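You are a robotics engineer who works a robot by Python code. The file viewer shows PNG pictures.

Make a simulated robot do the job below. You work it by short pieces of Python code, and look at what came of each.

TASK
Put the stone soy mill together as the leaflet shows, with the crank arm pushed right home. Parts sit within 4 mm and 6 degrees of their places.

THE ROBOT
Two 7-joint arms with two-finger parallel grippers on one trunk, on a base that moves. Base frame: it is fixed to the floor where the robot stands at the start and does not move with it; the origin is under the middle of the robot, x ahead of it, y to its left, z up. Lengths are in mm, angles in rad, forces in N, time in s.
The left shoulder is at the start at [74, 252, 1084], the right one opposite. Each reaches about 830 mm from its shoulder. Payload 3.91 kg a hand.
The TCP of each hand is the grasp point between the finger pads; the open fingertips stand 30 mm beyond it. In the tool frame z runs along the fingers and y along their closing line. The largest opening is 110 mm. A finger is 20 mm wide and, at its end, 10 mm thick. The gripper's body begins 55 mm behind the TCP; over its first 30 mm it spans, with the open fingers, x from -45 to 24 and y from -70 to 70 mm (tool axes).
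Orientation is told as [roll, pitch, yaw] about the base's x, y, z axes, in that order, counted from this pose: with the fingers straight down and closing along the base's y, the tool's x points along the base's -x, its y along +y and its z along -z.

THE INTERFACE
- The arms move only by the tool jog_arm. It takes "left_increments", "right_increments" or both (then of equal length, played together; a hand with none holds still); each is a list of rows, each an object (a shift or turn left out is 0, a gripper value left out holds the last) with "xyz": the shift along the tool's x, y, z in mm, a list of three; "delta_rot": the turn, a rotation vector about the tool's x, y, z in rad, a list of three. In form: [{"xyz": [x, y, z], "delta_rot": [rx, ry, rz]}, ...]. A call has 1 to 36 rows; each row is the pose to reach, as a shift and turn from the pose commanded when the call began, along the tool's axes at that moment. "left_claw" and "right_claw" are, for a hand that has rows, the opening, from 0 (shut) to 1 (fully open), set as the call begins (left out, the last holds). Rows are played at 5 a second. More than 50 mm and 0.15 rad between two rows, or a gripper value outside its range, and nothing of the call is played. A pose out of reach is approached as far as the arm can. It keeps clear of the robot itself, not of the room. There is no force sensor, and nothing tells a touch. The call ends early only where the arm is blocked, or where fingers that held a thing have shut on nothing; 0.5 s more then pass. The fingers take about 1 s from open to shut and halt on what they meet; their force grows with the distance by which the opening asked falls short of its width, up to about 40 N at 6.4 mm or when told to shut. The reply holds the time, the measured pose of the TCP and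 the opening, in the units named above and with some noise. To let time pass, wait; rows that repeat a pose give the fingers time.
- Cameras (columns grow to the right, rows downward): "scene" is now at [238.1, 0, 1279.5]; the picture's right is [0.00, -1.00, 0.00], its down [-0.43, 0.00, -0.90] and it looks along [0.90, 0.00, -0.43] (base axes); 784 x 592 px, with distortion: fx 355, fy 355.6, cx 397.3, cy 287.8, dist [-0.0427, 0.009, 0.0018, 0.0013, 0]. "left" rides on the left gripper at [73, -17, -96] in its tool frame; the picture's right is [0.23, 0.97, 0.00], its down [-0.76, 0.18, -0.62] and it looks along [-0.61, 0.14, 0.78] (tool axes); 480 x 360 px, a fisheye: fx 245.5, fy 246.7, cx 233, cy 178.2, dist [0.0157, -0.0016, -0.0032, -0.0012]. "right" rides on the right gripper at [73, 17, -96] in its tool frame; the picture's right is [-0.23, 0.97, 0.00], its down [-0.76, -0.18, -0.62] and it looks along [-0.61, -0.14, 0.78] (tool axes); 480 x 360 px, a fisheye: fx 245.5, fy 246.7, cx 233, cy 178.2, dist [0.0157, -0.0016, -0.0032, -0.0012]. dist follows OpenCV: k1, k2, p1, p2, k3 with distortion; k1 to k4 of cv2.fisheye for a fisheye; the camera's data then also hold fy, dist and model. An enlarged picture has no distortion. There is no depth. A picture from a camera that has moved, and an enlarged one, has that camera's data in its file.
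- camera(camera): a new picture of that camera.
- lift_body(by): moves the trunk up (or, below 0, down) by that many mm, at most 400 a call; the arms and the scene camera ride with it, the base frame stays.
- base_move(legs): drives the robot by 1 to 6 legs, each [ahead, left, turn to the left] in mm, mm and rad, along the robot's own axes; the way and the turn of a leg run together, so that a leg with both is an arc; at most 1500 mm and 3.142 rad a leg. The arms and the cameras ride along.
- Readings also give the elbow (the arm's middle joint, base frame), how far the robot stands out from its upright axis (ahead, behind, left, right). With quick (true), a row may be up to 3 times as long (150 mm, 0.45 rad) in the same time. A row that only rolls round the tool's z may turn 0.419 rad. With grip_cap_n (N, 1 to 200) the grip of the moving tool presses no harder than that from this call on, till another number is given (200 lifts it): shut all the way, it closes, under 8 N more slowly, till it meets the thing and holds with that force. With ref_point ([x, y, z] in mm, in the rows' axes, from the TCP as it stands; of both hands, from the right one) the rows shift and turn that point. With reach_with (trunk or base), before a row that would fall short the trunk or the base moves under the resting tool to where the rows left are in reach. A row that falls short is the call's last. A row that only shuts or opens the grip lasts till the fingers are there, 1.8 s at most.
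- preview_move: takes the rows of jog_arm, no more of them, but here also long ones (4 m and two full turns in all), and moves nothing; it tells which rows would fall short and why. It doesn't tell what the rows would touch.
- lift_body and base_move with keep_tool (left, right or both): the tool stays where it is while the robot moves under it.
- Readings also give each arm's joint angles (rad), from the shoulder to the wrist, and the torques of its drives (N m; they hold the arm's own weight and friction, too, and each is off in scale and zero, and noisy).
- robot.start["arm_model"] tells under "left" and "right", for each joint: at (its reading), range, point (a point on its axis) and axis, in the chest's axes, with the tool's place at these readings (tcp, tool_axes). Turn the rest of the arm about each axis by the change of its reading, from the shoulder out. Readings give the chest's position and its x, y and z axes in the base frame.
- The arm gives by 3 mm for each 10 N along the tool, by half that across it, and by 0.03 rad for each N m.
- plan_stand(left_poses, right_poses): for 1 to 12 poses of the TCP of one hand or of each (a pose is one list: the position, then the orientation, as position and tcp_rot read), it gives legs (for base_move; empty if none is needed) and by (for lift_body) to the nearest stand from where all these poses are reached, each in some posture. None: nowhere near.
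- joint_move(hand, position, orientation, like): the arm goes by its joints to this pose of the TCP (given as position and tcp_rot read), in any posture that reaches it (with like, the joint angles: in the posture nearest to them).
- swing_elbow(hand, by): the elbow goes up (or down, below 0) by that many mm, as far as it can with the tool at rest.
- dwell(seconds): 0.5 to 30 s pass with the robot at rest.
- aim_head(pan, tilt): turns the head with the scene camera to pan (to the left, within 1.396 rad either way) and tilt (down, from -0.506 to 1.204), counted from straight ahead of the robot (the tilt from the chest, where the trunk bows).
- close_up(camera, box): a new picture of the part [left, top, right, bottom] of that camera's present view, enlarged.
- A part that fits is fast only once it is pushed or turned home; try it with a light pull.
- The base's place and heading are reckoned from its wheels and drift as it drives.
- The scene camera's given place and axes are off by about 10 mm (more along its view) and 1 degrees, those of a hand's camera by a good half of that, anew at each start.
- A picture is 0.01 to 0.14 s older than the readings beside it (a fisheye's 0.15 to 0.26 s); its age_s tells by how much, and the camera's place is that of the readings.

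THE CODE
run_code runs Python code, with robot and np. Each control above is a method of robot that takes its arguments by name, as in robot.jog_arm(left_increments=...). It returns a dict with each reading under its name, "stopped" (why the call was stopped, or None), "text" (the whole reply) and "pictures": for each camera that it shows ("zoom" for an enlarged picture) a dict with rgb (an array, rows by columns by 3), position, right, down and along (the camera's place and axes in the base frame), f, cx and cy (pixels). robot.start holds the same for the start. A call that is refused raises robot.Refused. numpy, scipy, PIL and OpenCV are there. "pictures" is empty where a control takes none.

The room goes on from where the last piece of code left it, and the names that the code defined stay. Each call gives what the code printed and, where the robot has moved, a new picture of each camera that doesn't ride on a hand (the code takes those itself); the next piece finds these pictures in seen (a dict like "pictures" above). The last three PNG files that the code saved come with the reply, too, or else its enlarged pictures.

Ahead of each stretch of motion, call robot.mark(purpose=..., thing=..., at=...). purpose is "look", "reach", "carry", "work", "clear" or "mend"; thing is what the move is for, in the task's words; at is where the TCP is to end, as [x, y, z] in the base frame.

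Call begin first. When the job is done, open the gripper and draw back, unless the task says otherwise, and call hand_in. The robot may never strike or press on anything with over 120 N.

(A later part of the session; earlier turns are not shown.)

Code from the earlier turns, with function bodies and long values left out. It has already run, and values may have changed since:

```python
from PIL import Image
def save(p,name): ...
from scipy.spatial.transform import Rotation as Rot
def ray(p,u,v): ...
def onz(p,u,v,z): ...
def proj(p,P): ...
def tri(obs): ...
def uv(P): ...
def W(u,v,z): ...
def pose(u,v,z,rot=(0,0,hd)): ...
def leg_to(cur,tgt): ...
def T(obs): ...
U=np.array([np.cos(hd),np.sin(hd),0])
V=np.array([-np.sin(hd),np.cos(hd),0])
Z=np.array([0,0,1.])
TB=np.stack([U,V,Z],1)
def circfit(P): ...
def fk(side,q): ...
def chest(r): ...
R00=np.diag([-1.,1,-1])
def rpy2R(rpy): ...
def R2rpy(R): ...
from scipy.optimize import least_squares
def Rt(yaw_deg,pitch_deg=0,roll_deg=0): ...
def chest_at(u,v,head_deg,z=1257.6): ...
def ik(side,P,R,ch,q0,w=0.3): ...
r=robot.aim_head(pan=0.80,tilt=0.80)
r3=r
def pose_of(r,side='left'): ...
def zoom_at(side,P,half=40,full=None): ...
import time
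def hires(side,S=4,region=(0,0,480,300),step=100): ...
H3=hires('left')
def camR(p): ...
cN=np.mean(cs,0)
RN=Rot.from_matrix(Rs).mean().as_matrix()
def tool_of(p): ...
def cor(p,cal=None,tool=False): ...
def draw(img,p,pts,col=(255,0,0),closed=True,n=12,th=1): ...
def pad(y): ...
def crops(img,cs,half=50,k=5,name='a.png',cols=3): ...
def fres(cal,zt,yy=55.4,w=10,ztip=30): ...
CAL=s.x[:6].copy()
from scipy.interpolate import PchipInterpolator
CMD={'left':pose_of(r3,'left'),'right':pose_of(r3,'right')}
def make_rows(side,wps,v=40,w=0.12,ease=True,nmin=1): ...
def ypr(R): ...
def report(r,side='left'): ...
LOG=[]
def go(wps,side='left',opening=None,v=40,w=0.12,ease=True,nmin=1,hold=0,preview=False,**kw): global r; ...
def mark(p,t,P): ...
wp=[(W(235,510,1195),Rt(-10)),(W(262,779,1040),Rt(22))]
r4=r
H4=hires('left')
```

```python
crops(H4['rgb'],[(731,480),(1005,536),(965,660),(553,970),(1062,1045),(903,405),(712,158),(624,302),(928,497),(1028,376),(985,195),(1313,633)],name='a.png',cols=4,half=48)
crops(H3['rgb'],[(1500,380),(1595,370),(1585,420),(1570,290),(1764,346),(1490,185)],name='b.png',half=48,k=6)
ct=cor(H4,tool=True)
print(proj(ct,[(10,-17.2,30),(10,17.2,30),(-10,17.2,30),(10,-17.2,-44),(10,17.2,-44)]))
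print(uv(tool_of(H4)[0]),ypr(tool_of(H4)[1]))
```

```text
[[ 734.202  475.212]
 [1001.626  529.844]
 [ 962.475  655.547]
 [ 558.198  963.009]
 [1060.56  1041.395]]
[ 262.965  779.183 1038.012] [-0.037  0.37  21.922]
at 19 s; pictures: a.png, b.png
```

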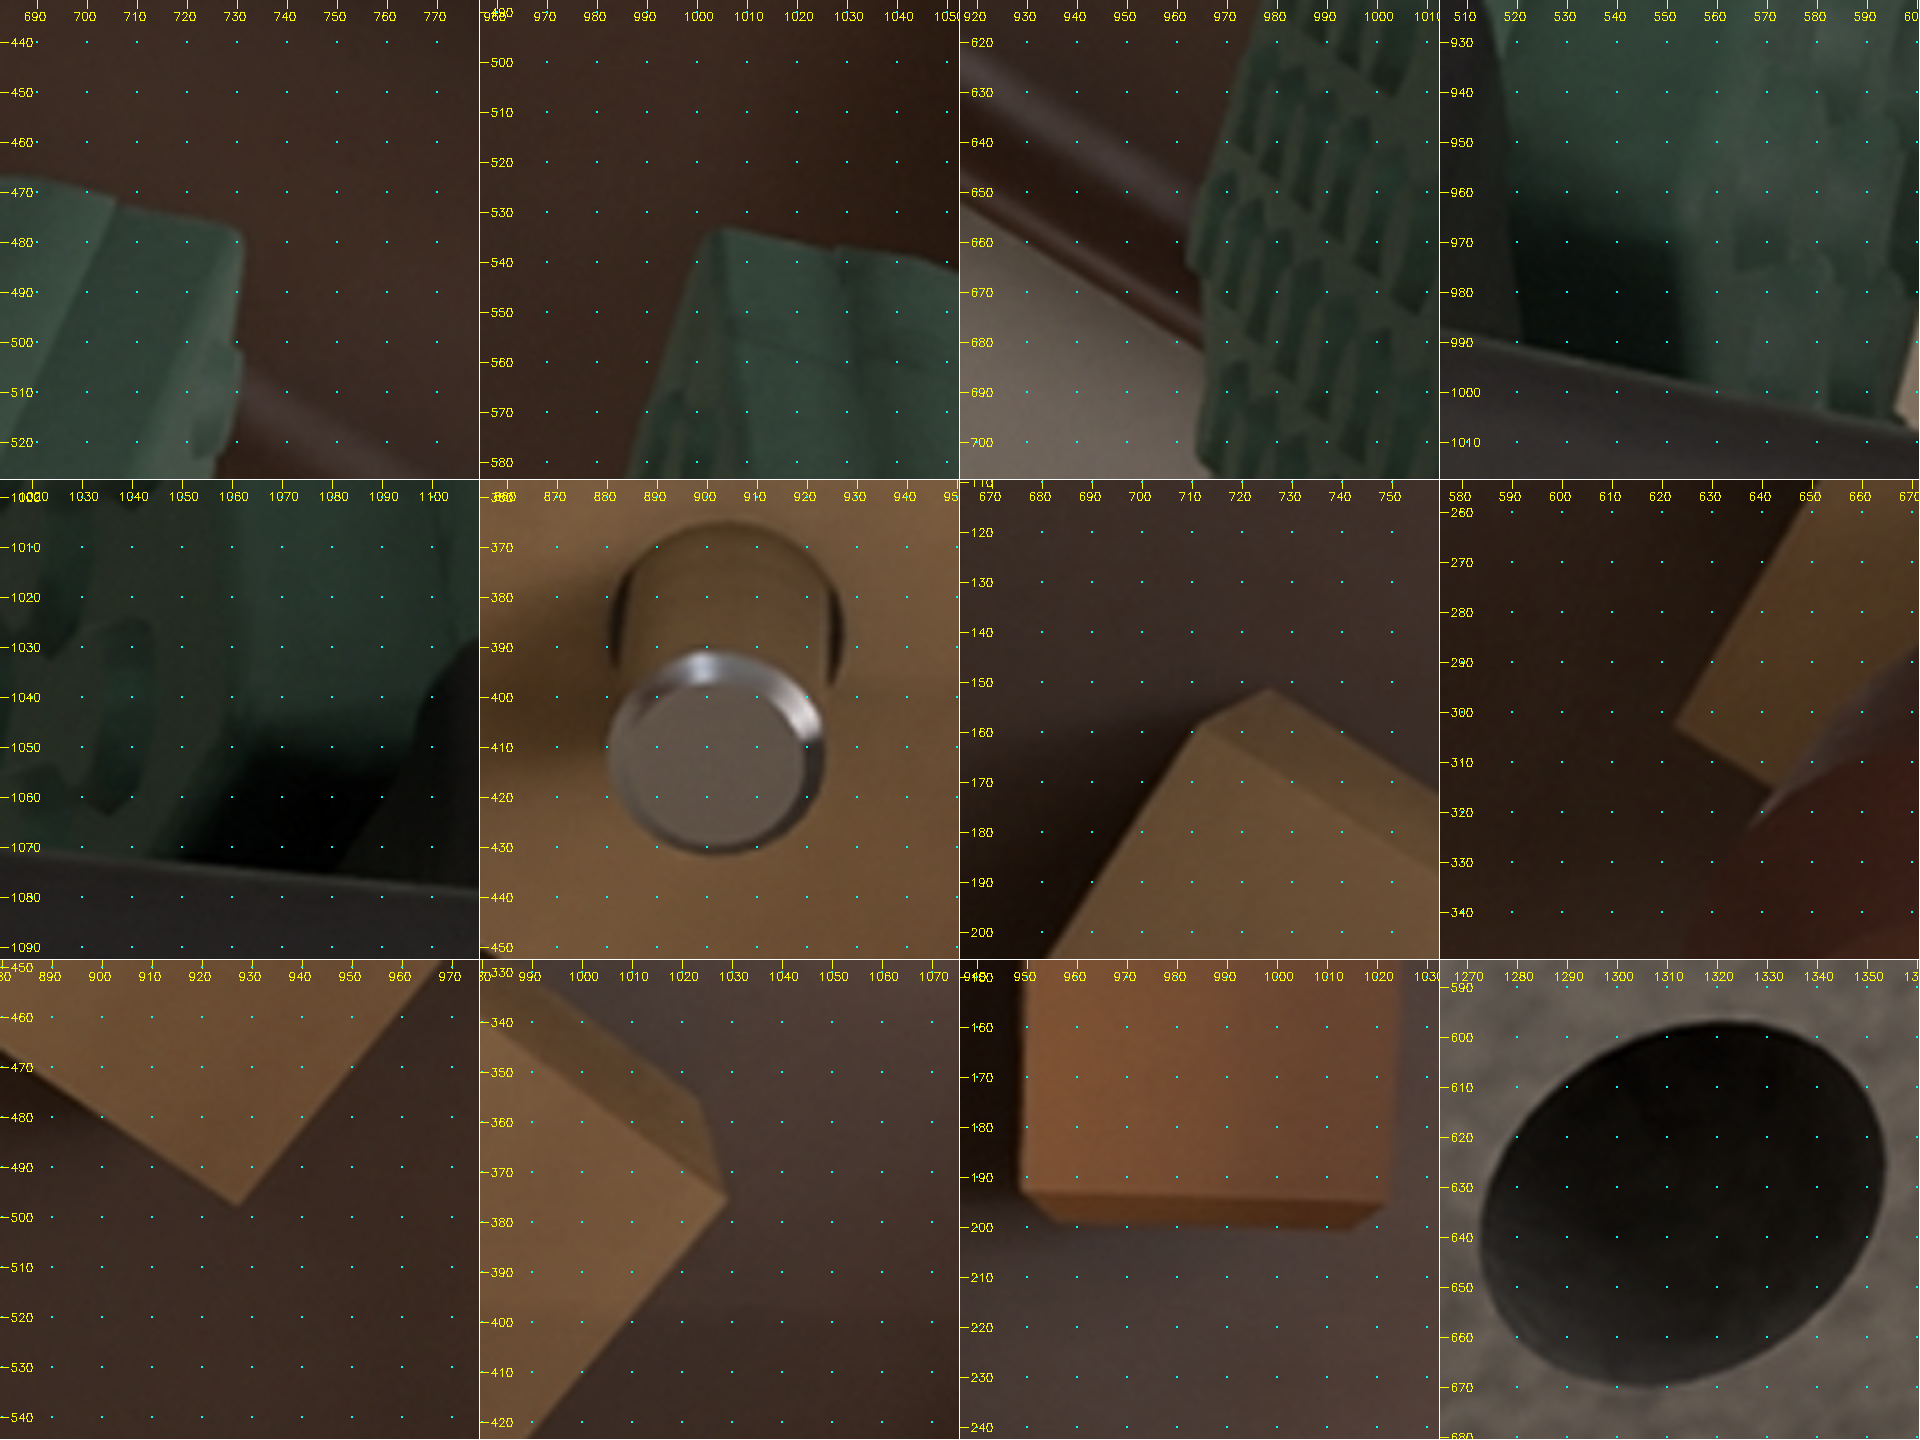

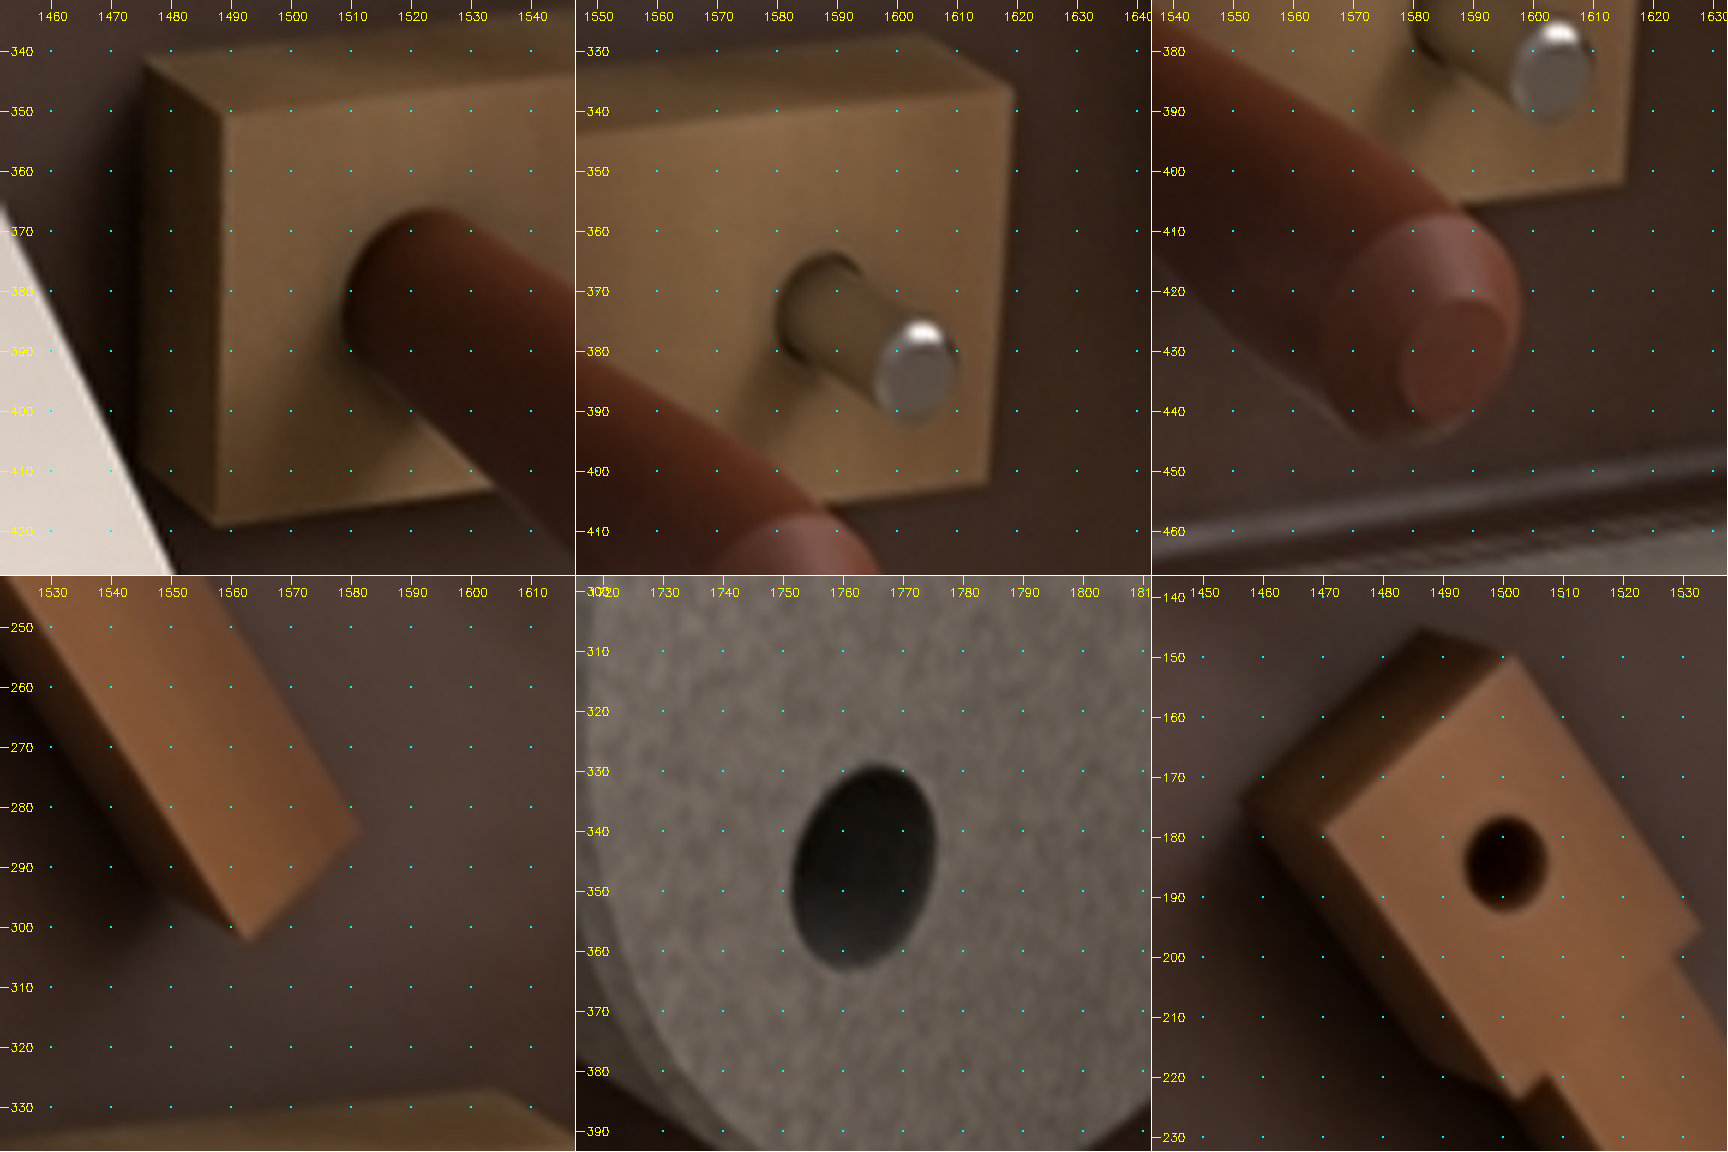

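```python
VIEWS={3:(H3,r3),4:(H4,r4)}
OBS={'b1':{3:(1488.5,350.5),4:(711.5,158.3)},'b2':{3:(1487.3,419.3),4:(622.5,302.5)},'b3':{3:(1615,401.8),4:(927,498)},'b4':{3:(1619.7,336.3),4:(1029.2,375.3)},
'b1b':{3:(1475.5,341.5),4:(725.3,151)},'b4b':{3:(1603.5,327),4:(1023.3,355.7)},
'pin':{3:(1602.8,384.3),4:(901.8,413.3)},'hand':{3:(1587,431.5),4:(674,374)},
'c1':{3:(1562.7,302.6),4:(948.3,192.7)},'c2':{3:(1582,283.8),4:(1022.7,195.2)},
'feed':{3:(1763.4,346),4:(1313.3,633.3)},'tFL':{3:(1858,43),4:(1838,424)}}
SAMEZ=[['b1','b2','b3','b4'],['c1','c2'],['b1b','b4b']];SAMEXY=[['b1','b1b'],['b4','b4b']]
SIG={'tFL':4,'hand':1.5}
FING=[(110.2,1,-1,0,(450,430.5)),(110.2,-1,-1,0,(453.3,558)),(110.2,1,-1,1,(98,841)),(110.2,1,1,0,(1267,595.5)),(110.2,-1,1,0,(1213.5,705)),(110.2,1,1,1,(1481,1068)),
(33.7,1,-1,0,(732,477.3)),(33.7,1,1,0,(1002,532.5)),(33.7,1,-1,1,(556,968)),(33.7,1,1,1,(1061,1043))]
def campic(p,P,R,cal,k=(0,0)):
    q={a:p[a] for a in p};Rc=R@Rot.from_rotvec(cal[3:6]).as_matrix()@RN
    q['position']=P+R@(cN+cal[:3]);q['right'],q['down'],q['along']=Rc.T;q['f']=p['f']*(1+k[0]);q['fy']=p.get('fy',p['f'])*(1+k[0]+k[1]);return q
def BA(verbose=True,sk=(0.003,0.002)):
    global CAL,PT,VP,KK,FG
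    vs=list(VIEWS);ps=[k for k in OBS if len(OBS[k])>1]
    base={v:tool_of(VIEWS[v][0]) for v in vs};rd={v:pose_of(VIEWS[v][1]) for v in vs}
    X0=[tri([(cor(VIEWS[v][0]),*OBS[k][v]) for v in OBS[k]])[0] for k in ps]
    x0=np.r_[CAL,-44,.4,10,0,0,np.zeros(6*len(vs)),np.ravel(X0)]
    def unpack(x):
        vp={v:(base[v][0]+x[11+6*i:14+6*i],Rot.from_rotvec(x[14+6*i:17+6*i]).as_matrix()@base[v][1]) for i,v in enumerate(vs)}
        return x[:6],vp,dict(zip(ps,x[11+6*len(vs):].reshape(-1,3)))
    def f(x,lab=None):
        cal,vp,pt=unpack(x);res=[];k=x[9:11]
        def add(n,a):
            res.append(np.ravel(a))
            if lab is not None: lab.append((n,np.ravel(a)))
        add('prior',np.r_[cal[3:]/.012,(x[7]-.4)/.4,(x[8]-10)/.3,k[0]/sk[0],k[1]/sk[1]])
        c=campic(H3,np.zeros(3),np.eye(3),cal,k)
        add('fing',(proj(c,[(a*x[8],b*(o/2+x[7]),x[6] if t else 30) for o,a,b,t,_ in FING])-np.array([q[-1] for q in FING]))/np.array([[3. if q[3] else 1.] for q in FING]))
        for i,v in enumerate(vs):
            c=campic(VIEWS[v][0],*vp[v],cal,k);ks=[n for n in ps if v in OBS[n]]
            if ks: add(('view',v,ks),(proj(c,[pt[n] for n in ks])-np.array([OBS[n][v] for n in ks]))/np.array([[SIG.get(n,.6)] for n in ks]))
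            add(('pose',v),np.r_[x[11+6*i:14+6*i]/.7,x[14+6*i:17+6*i]/.002,(vp[v][0]-rd[v][0])/.7,Rot.from_matrix(vp[v][1]@rd[v][1].T).as_rotvec()/.002])
        for g in SAMEZ: add('z',[(pt[n][2]-pt[g[0]][2])/.15 for n in g[1:]])
        for a,b in SAMEXY: add('xy',(pt[a]-pt[b])[:2]/.15)
        return np.concatenate(res)
    sc=np.r_[1,1,1,.003,.003,.003,1,1,1,.003,.003,np.tile([1,1,1,.003,.003,.003],len(vs)),np.ones(3*len(ps))]
    s=least_squares(f,x0,x_scale=sc,loss='soft_l1',f_scale=2.5);CAL,VP,PT=unpack(s.x);KK=s.x[9:11];FG=s.x[6:9]
    sd=np.sqrt(np.diag(np.linalg.inv(s.jac.T@s.jac)))
    print('cal',s.x[:11].round(4).tolist(),'sd',sd[:11].round(4).tolist(),'chi2',2*s.cost,len(s.fun)-len(x0))
    lab=[];f(s.x,lab)
    if verbose:
        for n,a in lab:
            if np.abs(a).max()>1.8: print(n,a.round(1))
        for i,n in enumerate(ps): print(n,uv(PT[n]).round(1),sd[11+6*len(vs)+3*i:][:3].round(1))
        for v in vs: print('view',v,uv(VP[v][0]).round(1),ypr(VP[v][1]).round(2))
def vc(v): return campic(VIEWS[v][0],*VP[v],CAL,KK)
def tc(p): return campic(p,np.zeros(3),np.eye(3),CAL,KK)
BA()
```

```text
cal [-7.3224, 12.6515, 14.3463, -0.0021, 0.0051, -0.0069, -44.3654, 0.5929, 9.738, 0.0008, -0.0] sd [0.323, 0.2261, 0.514, 0.0013, 0.0028, 0.0014, 0.3136, 0.1151, 0.0749, 0.0023, 0.0018] chi2 18.91863915173263 49
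b1 [261.1 716.4 843.2] [0.8 0.7 1.3]
b2 [311.  715.2 843.2] [0.9 0.7 1.3]
b3 [313.9 825.3 843.2] [1.1 0.7 1.3]
b4 [263.7 826.5 843.2] [0.9 0.7 1.3]
b1b [261.1 716.4 823.4] [0.8 0.7 1.4]
b4b [263.7 826.4 823.4] [0.9 0.7 1.4]
pin [288.9 799.3 862.9] [1.  0.7 1.7]
hand [286.6 742.9 928.3] [1.  0.7 2. ]
c1 [233.7 775.9 843.8] [0.8 0.7 1.4]
c2 [222.3 792.6 843.8] [0.8 0.7 1.4]
feed [263.1 928.8 889.7] [2.2 1.9 3.1]
tFL [  46.8 1108.7  821.8] [2.6 8.4 6.9]
view 3 [  71.9  377.5 1340.2] [  0.06  -0.19 -28.89]
view 4 [ 263.4  779.  1038.9] [-0.15  0.42 21.87]
at 19 s; pictures: none, as the robot has not moved
```

```python
from scipy.ndimage import map_coordinates,gaussian_filter,gaussian_filter1d
def ring(c,rad,a=None,ax=None):
    a=np.linspace(0,2*np.pi,90,endpoint=False) if a is None else np.asarray(a)
    e1,e2=(U,V) if ax is None else ax
    return np.array(c)+rad*(np.cos(a)[:,None]*e1+np.sin(a)[:,None]*e2)
def edge_circle(c,C,rad,span=2.,sign=0,angs=None,ax=None,it=2,sm=1.0):
    g=gaussian_filter(c['rgb'].astype(np.float32).mean(2),sm);C=np.array(C,float)
    e1,e2=(U,V) if ax is None else ax
    a=np.radians(np.arange(0,360,4) if angs is None else np.asarray(angs))
    for _ in range(it):
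        rs=np.linspace(rad-span,rad+span,81);pts=[]
        for t in a:
            val=0
            for dt in(-.02,-.01,0,.01,.02):
                q=proj(c,C+rs[:,None]*(np.cos(t+dt)*e1+np.sin(t+dt)*e2));val=val+map_coordinates(g,[q[:,1],q[:,0]],order=1)
            d=gaussian_filter1d(val,2,order=1);d=np.abs(d) if sign==0 else d*sign
            rr_=rs[np.argmax(d)];pts.append((rr_*np.cos(t),rr_*np.sin(t)))
        pts=np.array(pts);s=least_squares(lambda x:np.linalg.norm(pts-x[:2],axis=1)-x[2],[0,0,rad],loss='cauchy',f_scale=.15)
        C=C+s.x[0]*e1+s.x[1]*e2;rad=s.x[2];span=min(span,1.2)
    return C,rad,np.median(np.abs(s.fun))
c4=vc(4);c3=vc(3)
fh=edge_circle(c4,PT['feed'],13,sign=1);print('feed',uv(fh[0]),fh[1:])
zt=PT['feed'][2]
cf=circfit([uv(onz(c4,*q,zt)) for q in[(1197,630),(1450,368),(1623,530),(1370,790),(1290,435),(1560,700)]]);print(cf)
st=edge_circle(c4,W(*cf[0],zt),cf[1],sign=-1);print('stone',uv(st[0]),st[1:])
d=uv(fh[0])-uv(st[0]);print(d,np.hypot(*d[:2]),np.degrees(np.arctan2(d[1],d[0])))
im=H4['rgb'].copy()
draw(im,c4,ring(fh[0],fh[1]),n=2);draw(im,c4,ring(st[0],st[1]),n=2);draw(im,c4,ring(st[0]-3*Z,st[1]+3),n=2,col=(0,255,0));draw(im,c4,ring(st[0]-Z*(zt-825),st[1]+3),n=2,col=(0,255,0))
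draw(im,c4,ring(PT['pin']-Z,6),n=2)
Image.fromarray(im[250:850,800:1700]).resize((1800,1200),Image.LANCZOS).save('a.png')
print('pin hole',uv(onz(c4,904,387,843.2)))
for z in(900,910,920,930):
    e=edge_circle(c3,onz(c3,888,656,z),74,span=5,sign=-1);print(z,uv(e[0]),e[1:],uv(onz(c3,888,656,z)))
print('leaflet',[uv(onz(c3,1484,440,z)) for z in(1060,1080,1100)],[uv(onz(c3,505,631,z)) for z in(1060,1080,1100)],uv(onz(c3,1258,40,824)),uv(onz(c3,567,198,824)))
print('table',[uv(onz(c3,*q,821)) for q in[(311,275),(597,828),(1787,607),(1858,45)]])
```

```text
feed [263.3   929.004 889.749] (np.float64(12.820082042431121), np.float64(0.029346167163677883))
(array([233.938, 951.168]), np.float64(73.38507002625246), np.float64(1.7068982204783794))
stone [235.14  949.33  889.749] (np.float64(73.85949676362425), np.float64(0.04686276636252984))
[ 28.16  -20.325   0.   ] 34.7291463705124 -35.820702044407824
pin hole [288.016 798.856 843.2  ]
900 [358.666 279.283 900.   ] (np.float64(75.44564471114258), np.float64(0.09269748689973056)) [358.489 279.467 900.   ]
910 [352.033 281.688 910.   ] (np.float64(73.9986030172934), np.float64(0.08976901055017095)) [351.859 281.864 910.   ]
920 [345.399 284.086 920.   ] (np.float64(72.55452562126285), np.float64(0.08275800984810644)) [345.23  284.262 920.   ]
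930 [338.766 286.487 930.   ] (np.float64(71.10820673567382), np.float64(0.0814785339910884)) [338.6  286.66 930.  ]
leaflet [array([ 208.805,  597.122, 1060.   ]), array([ 197.957,  586.478, 1080.   ]), array([ 187.109,  575.834, 1100.   ])] [array([ 188.52 ,  148.642, 1060.   ]), array([ 178.793,  162.79 , 1080.   ]), array([ 169.067,  176.939, 1100.   ])] [ 46.015 590.158 824.   ] [ 28.003 171.118 824.   ]
table [array([ -2.698, -25.908, 821.   ]), array([517.612, -47.991, 821.   ]), array([ 565.225, 1089.856,  821.   ]), array([  48.8  , 1107.199,  821.   ])]
at 19 s; pictures: a.png
```

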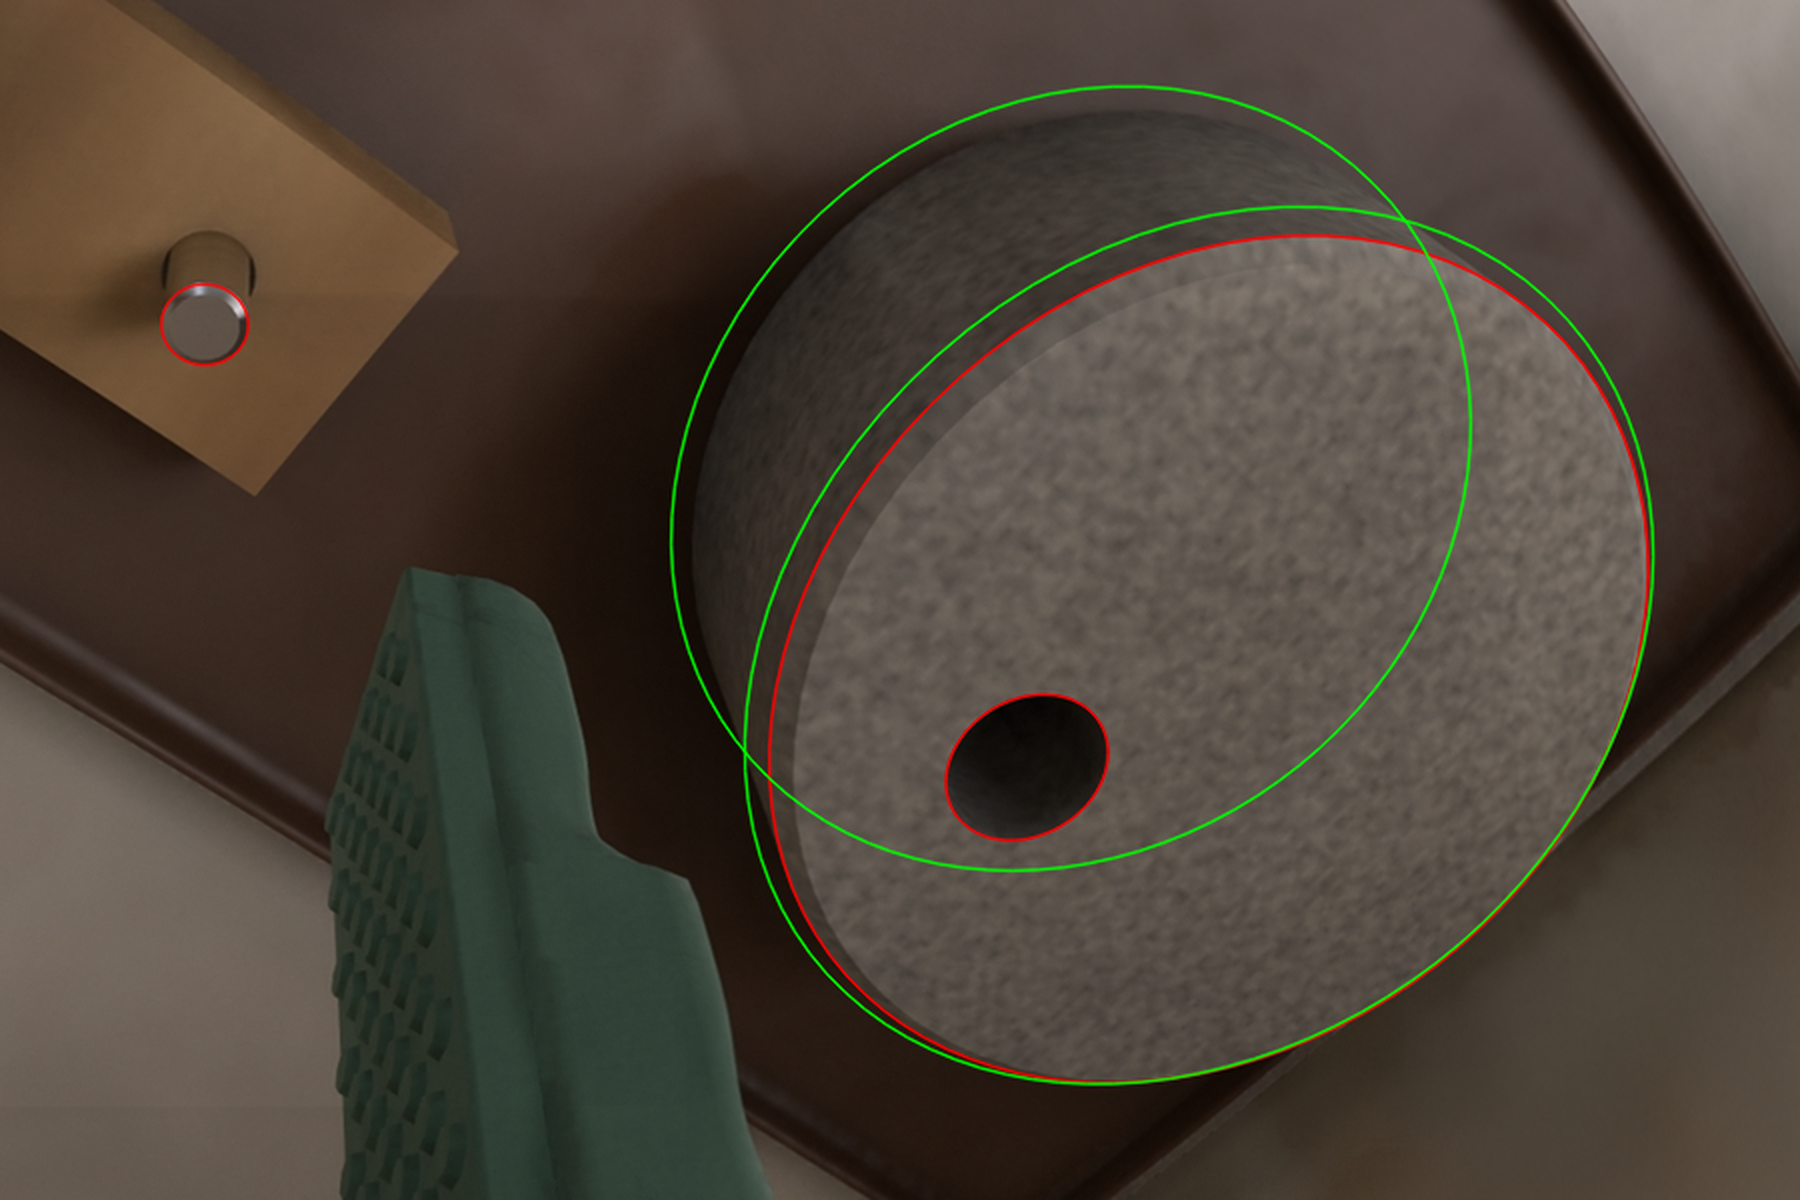

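```python
mark('reach','pin',W(288.5,799.2,880))
go([(W(288.5,799.2,925),Rt(30))],v=30)
r5=r;H5=hires('left');save(H5,'a.png');VIEWS[5]=(H5,r5)
c=cor(H5);ns=['b1','b2','b3','b4','pin','hand','c1','c2','feed'];q=proj(c,[PT[n] for n in ns]);print(dict(zip(ns,q.round(1).tolist())))
crops(H5['rgb'],[x for x in q if 0<x[1]<1400],name='b.png',cols=4,half=48)
```

```text
t 20.7 pos [288.4 798.  923.1] rpy [ 0.17  0.11 29.85] err [-0.1 -1.2 -1.9] rot err [ 0.002  0.003 -0.003] open 33.7
  q [1.689, 1.578, -1.958, 1.504, 1.6, -1.147, 0.946] tau [10.15, 0.6, 7.6, -0.89, -0.22, 0.11, -0.13] elbow [  23.  886. 1240.] chest [-302.3  394.4 1256. ] stopped None {"left joints allow a turn about the tool's z of": [3.84, -1.92]}
{'b1': [587.8, 8.5], 'b2': [420.2, 244.3], 'b3': [878.9, 609.4], 'b4': [1072.4, 439.2], 'pin': [856.4, 483.9], 'hand': [365.7, 409.5], 'c1': [988.3, 112.7], 'c2': [1114.8, 137.2], 'feed': [1437.7, 890.6]}
at 21 s; pictures: scene, a.png, b.png
```

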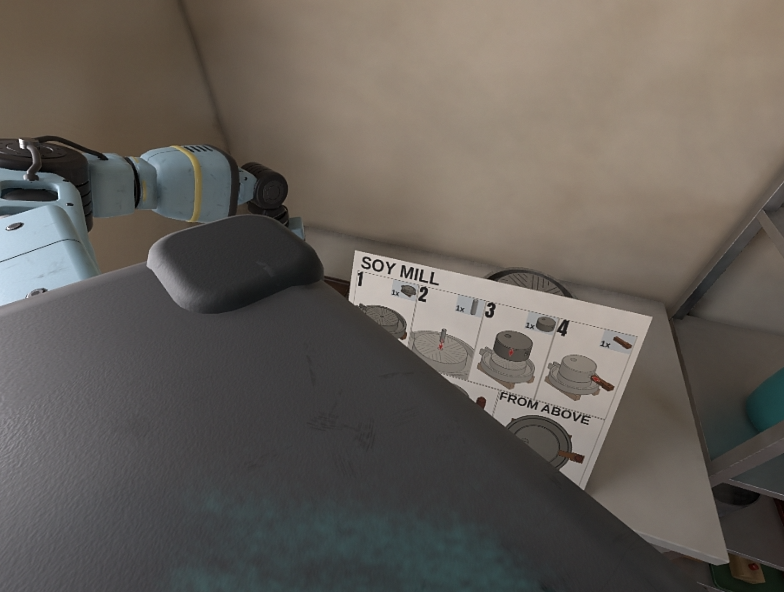

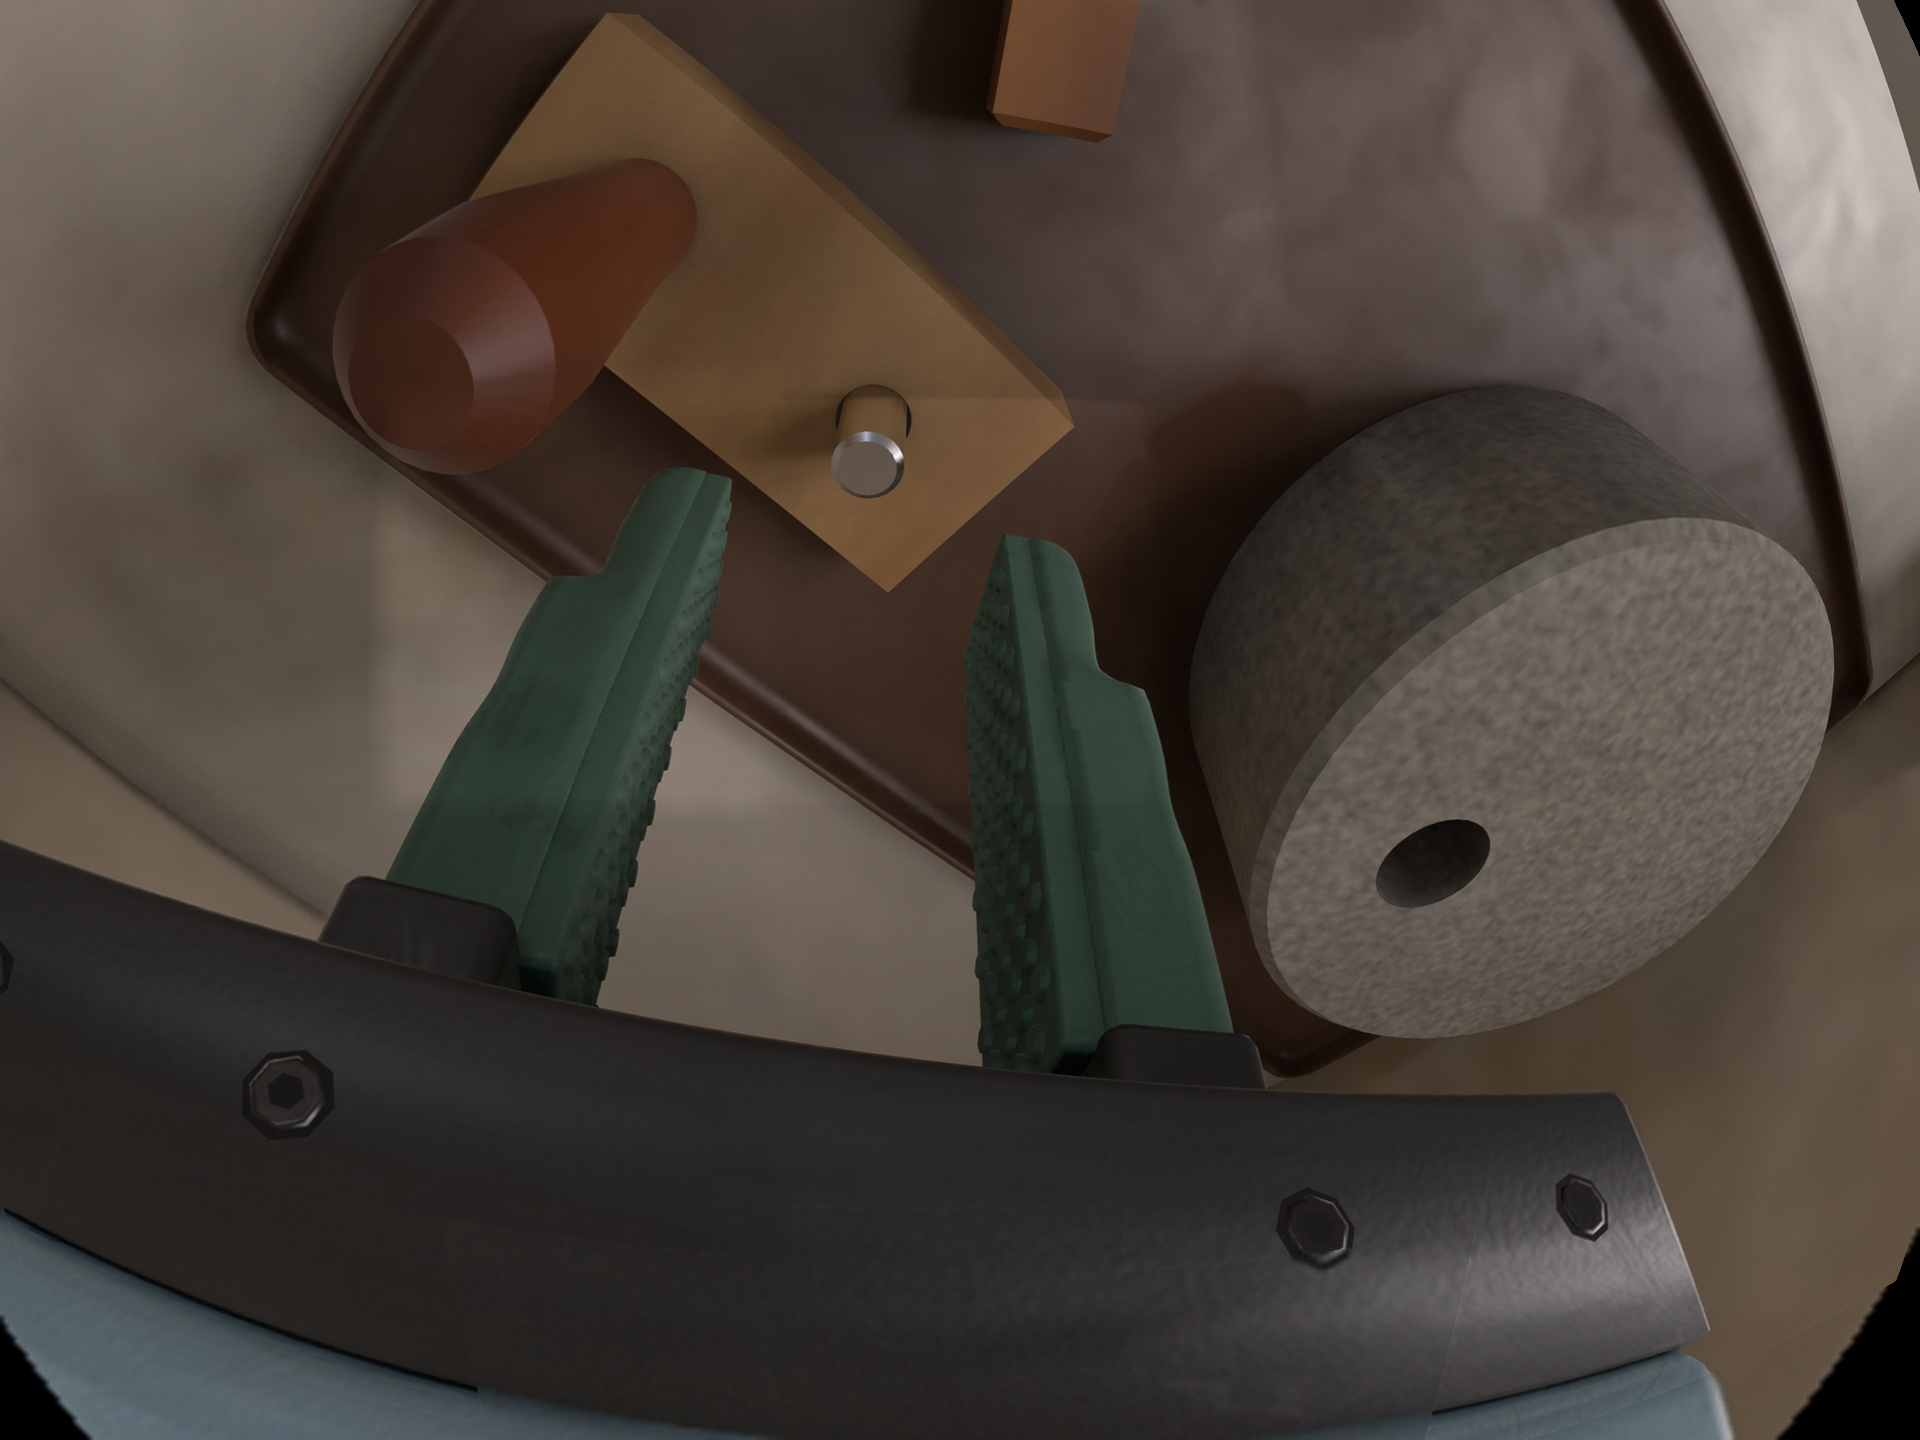

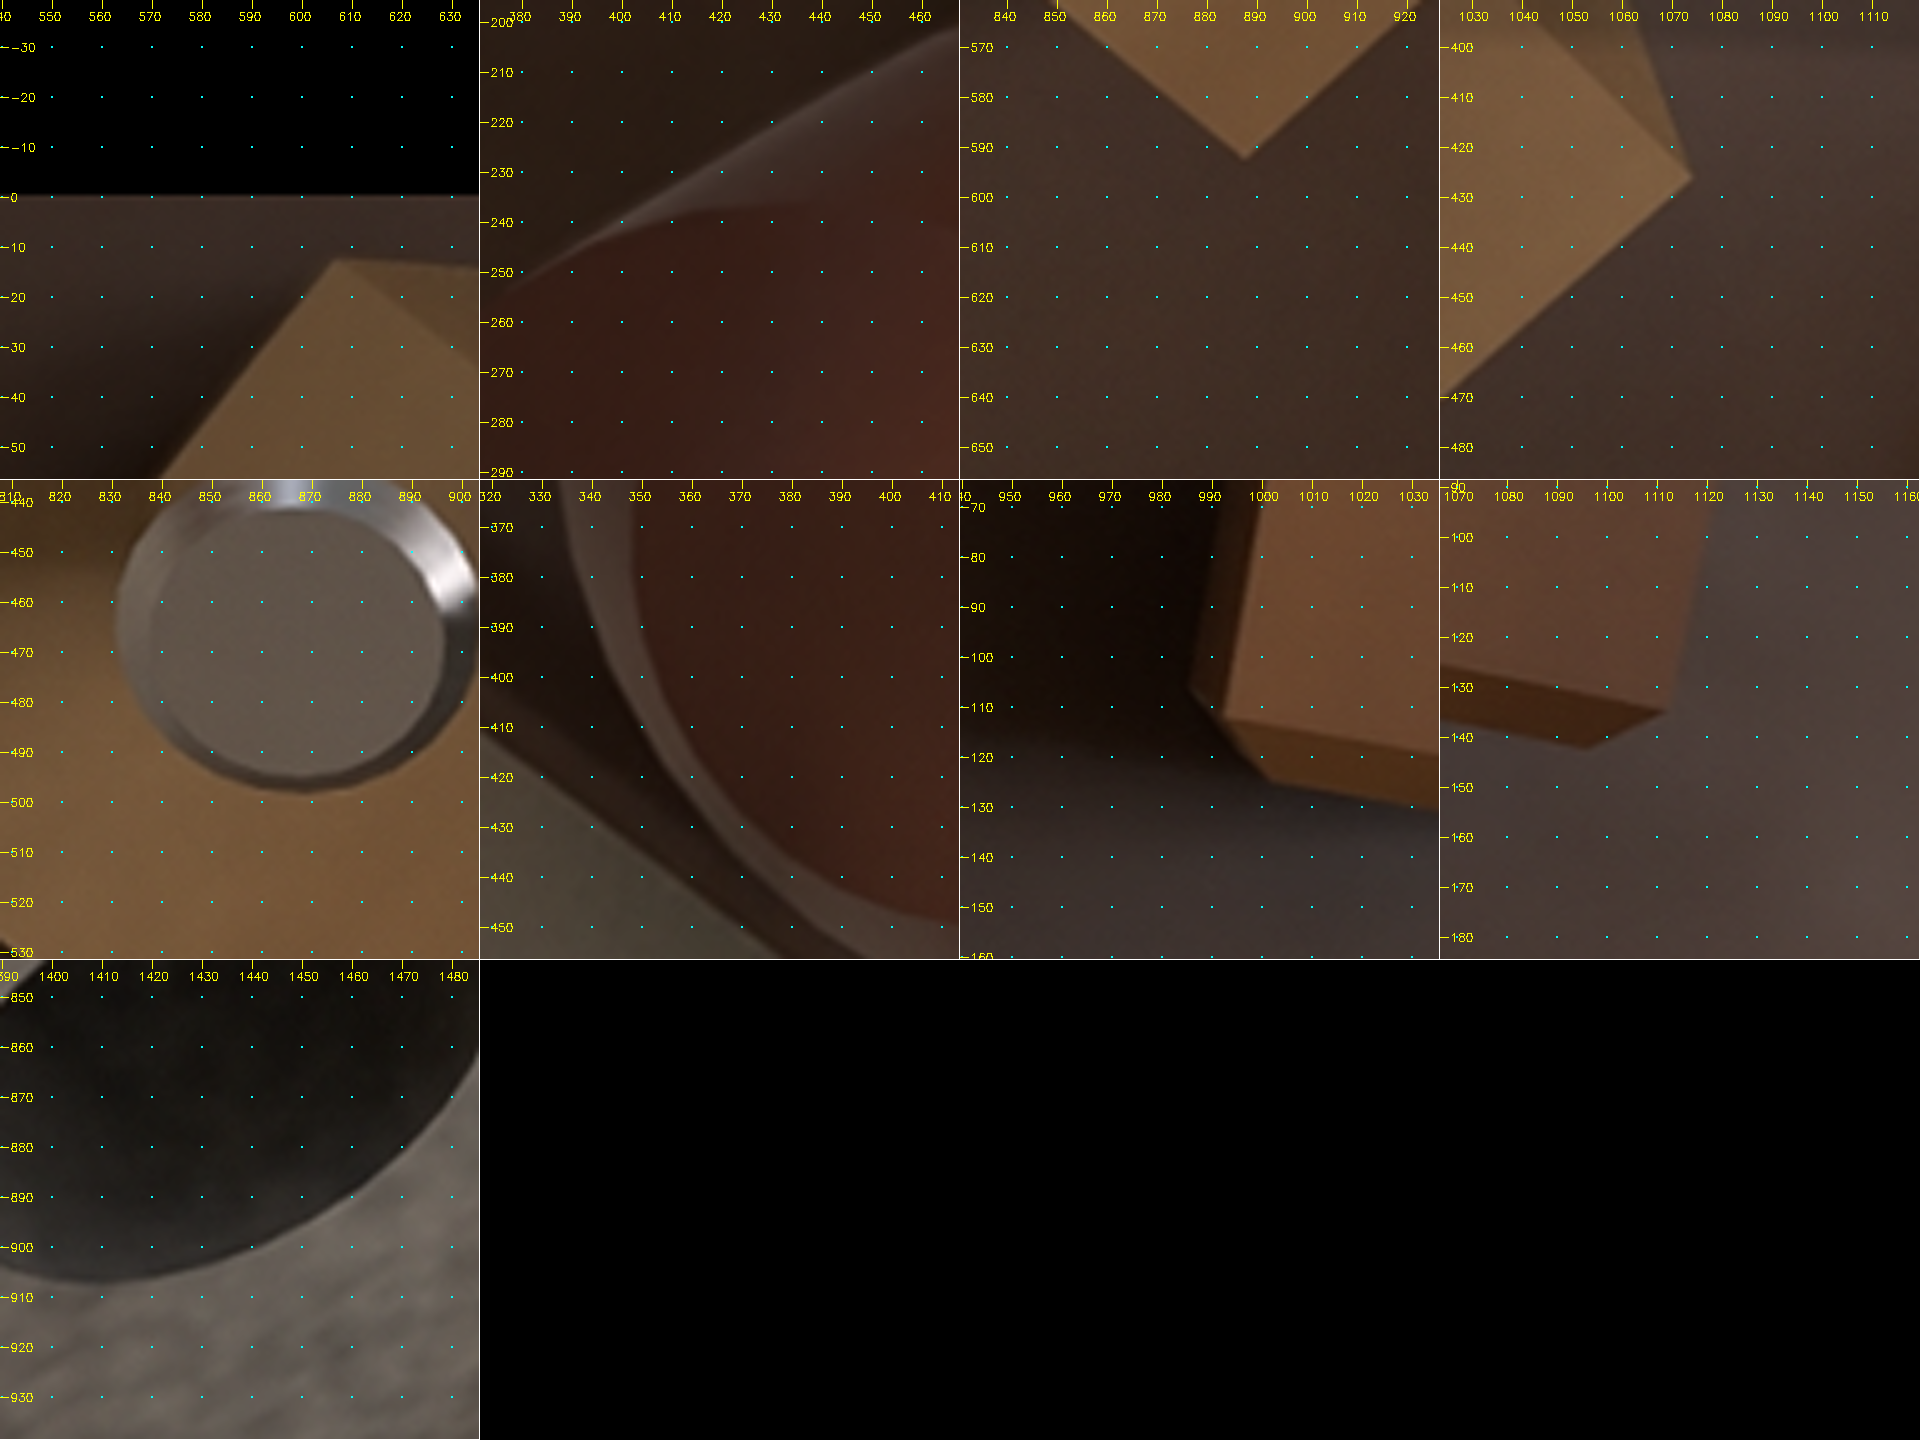

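```python
for n,q in {'b1':(606.5,12.3),'b3':(887.5,592.5),'b4':(1074.2,426),'pin':(867,468),'hand':(410,381),'c1':(992.3,112),'c2':(1112,135),'feed':(1433,863)}.items(): OBS[n][5]=q
print(uv(tool_of(H5)[0]),ypr(tool_of(H5)[1]))
BA()
print(np.linalg.norm(PT['b1']-PT['b4']),np.linalg.norm(PT['b3']-PT['b4']),np.linalg.norm(PT['c1']-PT['c2']))
```

```text
[286.552 798.911 923.507] [ 0.359  0.072 29.896]
cal [-7.2704, 12.7511, 14.0622, -0.001, 0.0061, -0.0065, -44.4691, 0.577, 9.734, 0.0031, -0.0005] sd [0.3057, 0.2225, 0.5173, 0.0012, 0.0024, 0.0014, 0.3126, 0.1158, 0.074, 0.0024, 0.0016] chi2 88.93486158618674 71
('pose', 4) [ 0.7 -0.  -2.7 -1.   0.2  0.3 -0.2  1.5 -5.2  1.  -0.9  1.1]
('pose', 5) [ 1.  -1.4  3.8 -0.4  0.6 -1.5 -0.5  1.   4.4  1.2  0.3 -1.1]
b1 [262.  716.6 837.4] [0.6 0.5 1.2]
b2 [312.3 715.4 837.4] [0.6 0.6 1.3]
b3 [315.  826.4 837.4] [0.8 0.5 1.3]
b4 [264.5 827.5 837.4] [0.6 0.5 1.3]
b1b [261.9 716.6 817.6] [0.6 0.5 1.3]
b4b [264.5 827.5 817.5] [0.6 0.5 1.3]
pin [289.9 800.3 857. ] [0.8 0.5 1.7]
hand [287.5 743.1 922.9] [0.7 0.6 1.5]
c1 [234.3 776.6 837.9] [0.5 0.5 1.3]
c2 [222.9 793.3 837.9] [0.5 0.5 1.3]
feed [264.  931.8 882.9] [0.9 0.9 1.4]
tFL [  46.3 1110.6  816.2] [2.6 8.4 7. ]
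view 3 [  71.7  377.1 1340.2] [ -0.03  -0.2  -28.82]
view 4 [ 263.4  779.4 1036.1] [-0.15  0.38 21.95]
view 5 [287.7 798.4 926.2] [ 0.31  0.14 29.72]
110.9136131411053 50.54823038890024 20.18604701860339
at 21 s; pictures: none, as the robot has not moved
```

```python
p=robot.camera(camera='left')['pictures']['left'];print(p['age_s'],H5['age_s'],H4['age_s'],p['position'],H5['position'])
time.sleep(0.5)
p=robot.camera(camera='left')['pictures']['left'];print(p['age_s'],p['position'])
H5b=hires('left')
crops(H5b['rgb'],[OBS[n][5] for n in OBS if 5 in OBS[n]],name='b.png',cols=4,half=60,k=4)
```

```text
0.216 0.216 0.228 [1308.6  446.2 1019.6] [1308.6  446.2 1019.6]
0.216 [1308.6  446.2 1019.6]
at 21 s; pictures: b.png
```

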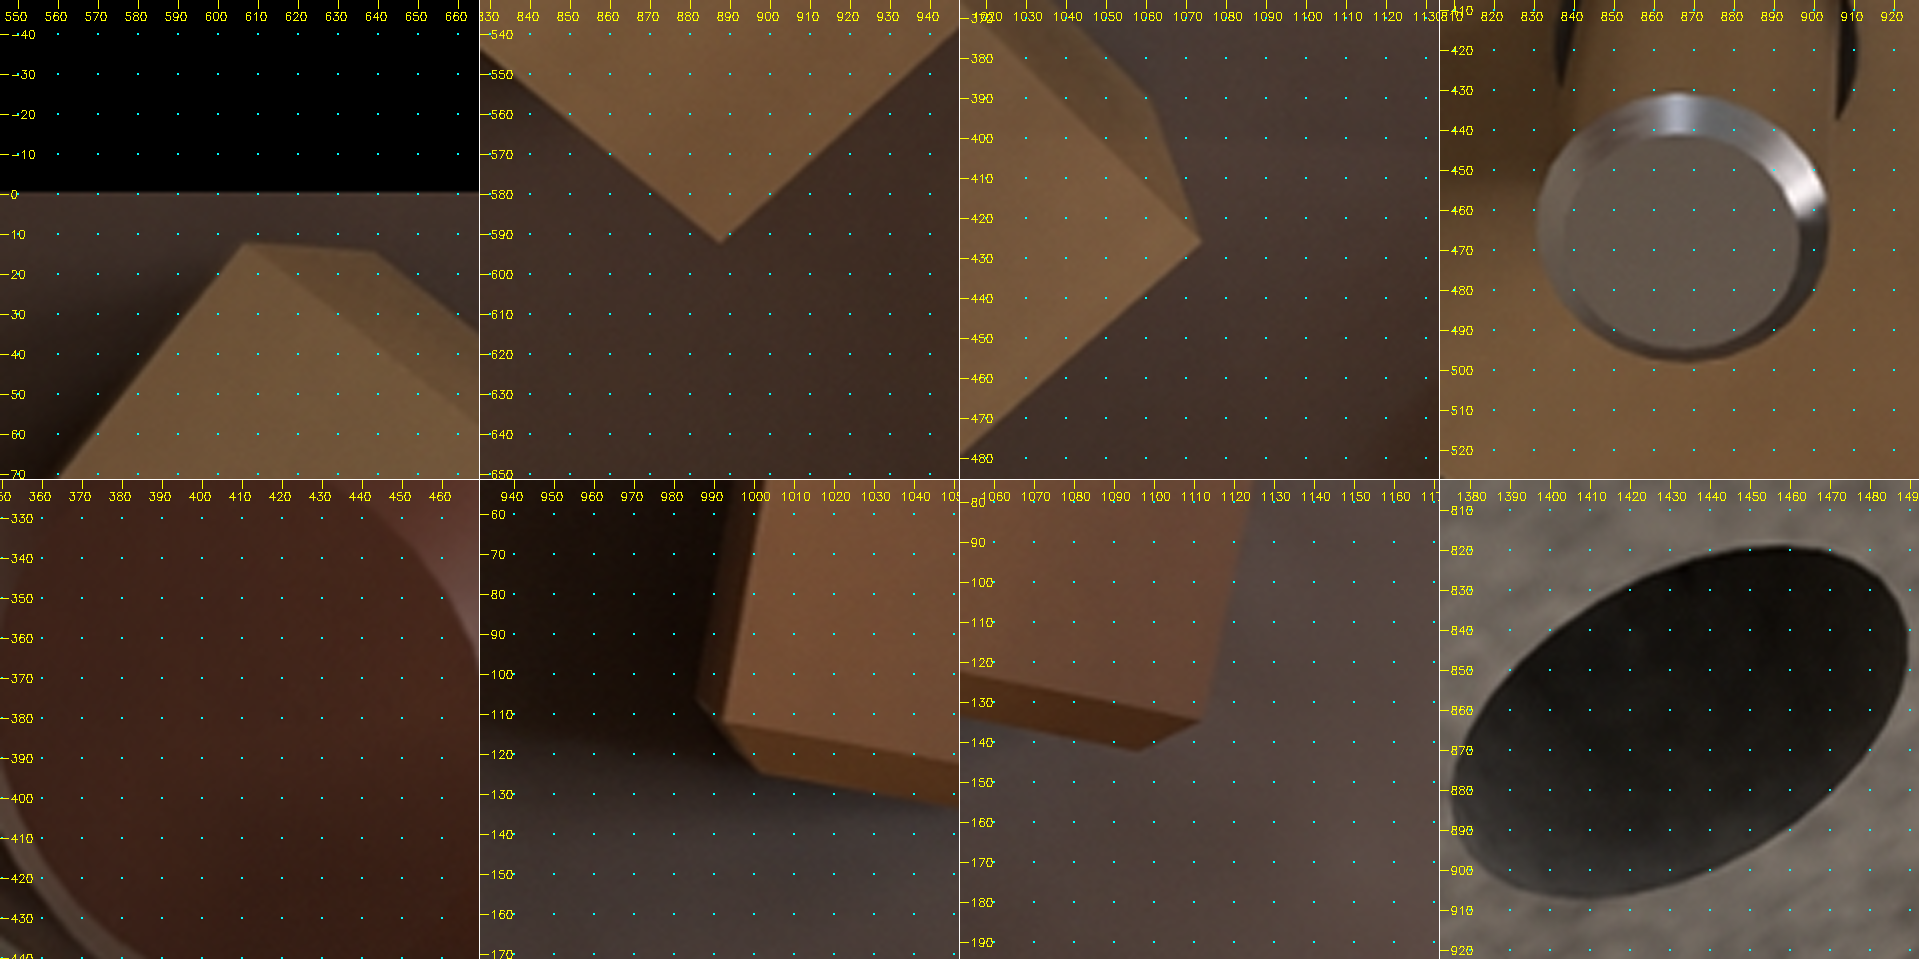

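```python
def settle(t=0.5):
    global r
    r=robot.dwell(seconds=t);report(r);return r
r6=settle();H6=hires('left');print(uv(tool_of(H6)[0]),ypr(tool_of(H6)[1]))
crops(H6['rgb'],[OBS[n][5] for n in OBS if 5 in OBS[n]],name='b.png',cols=4,half=60,k=4)
save(H6,'a.png')
```

```text
t 21.2 pos [287.7 798.9 924.8] rpy [ 0.17  0.   29.85] err [-0.8 -0.3 -0.2] rot err [ 0.003  0.002 -0.003] open 33.7
  q [1.691, 1.58, -1.958, 1.506, 1.599, -1.147, 0.946] tau [11.15, 0.94, 7.66, -0.48, -0.11, 0.05, -0.04] elbow [  21.  884. 1240.] chest [-302.3  394.4 1256. ] stopped None {}
[286.707 798.962 924.101] [ 0.316 -0.014 29.848]
at 21 s; pictures: scene, b.png, a.png
```

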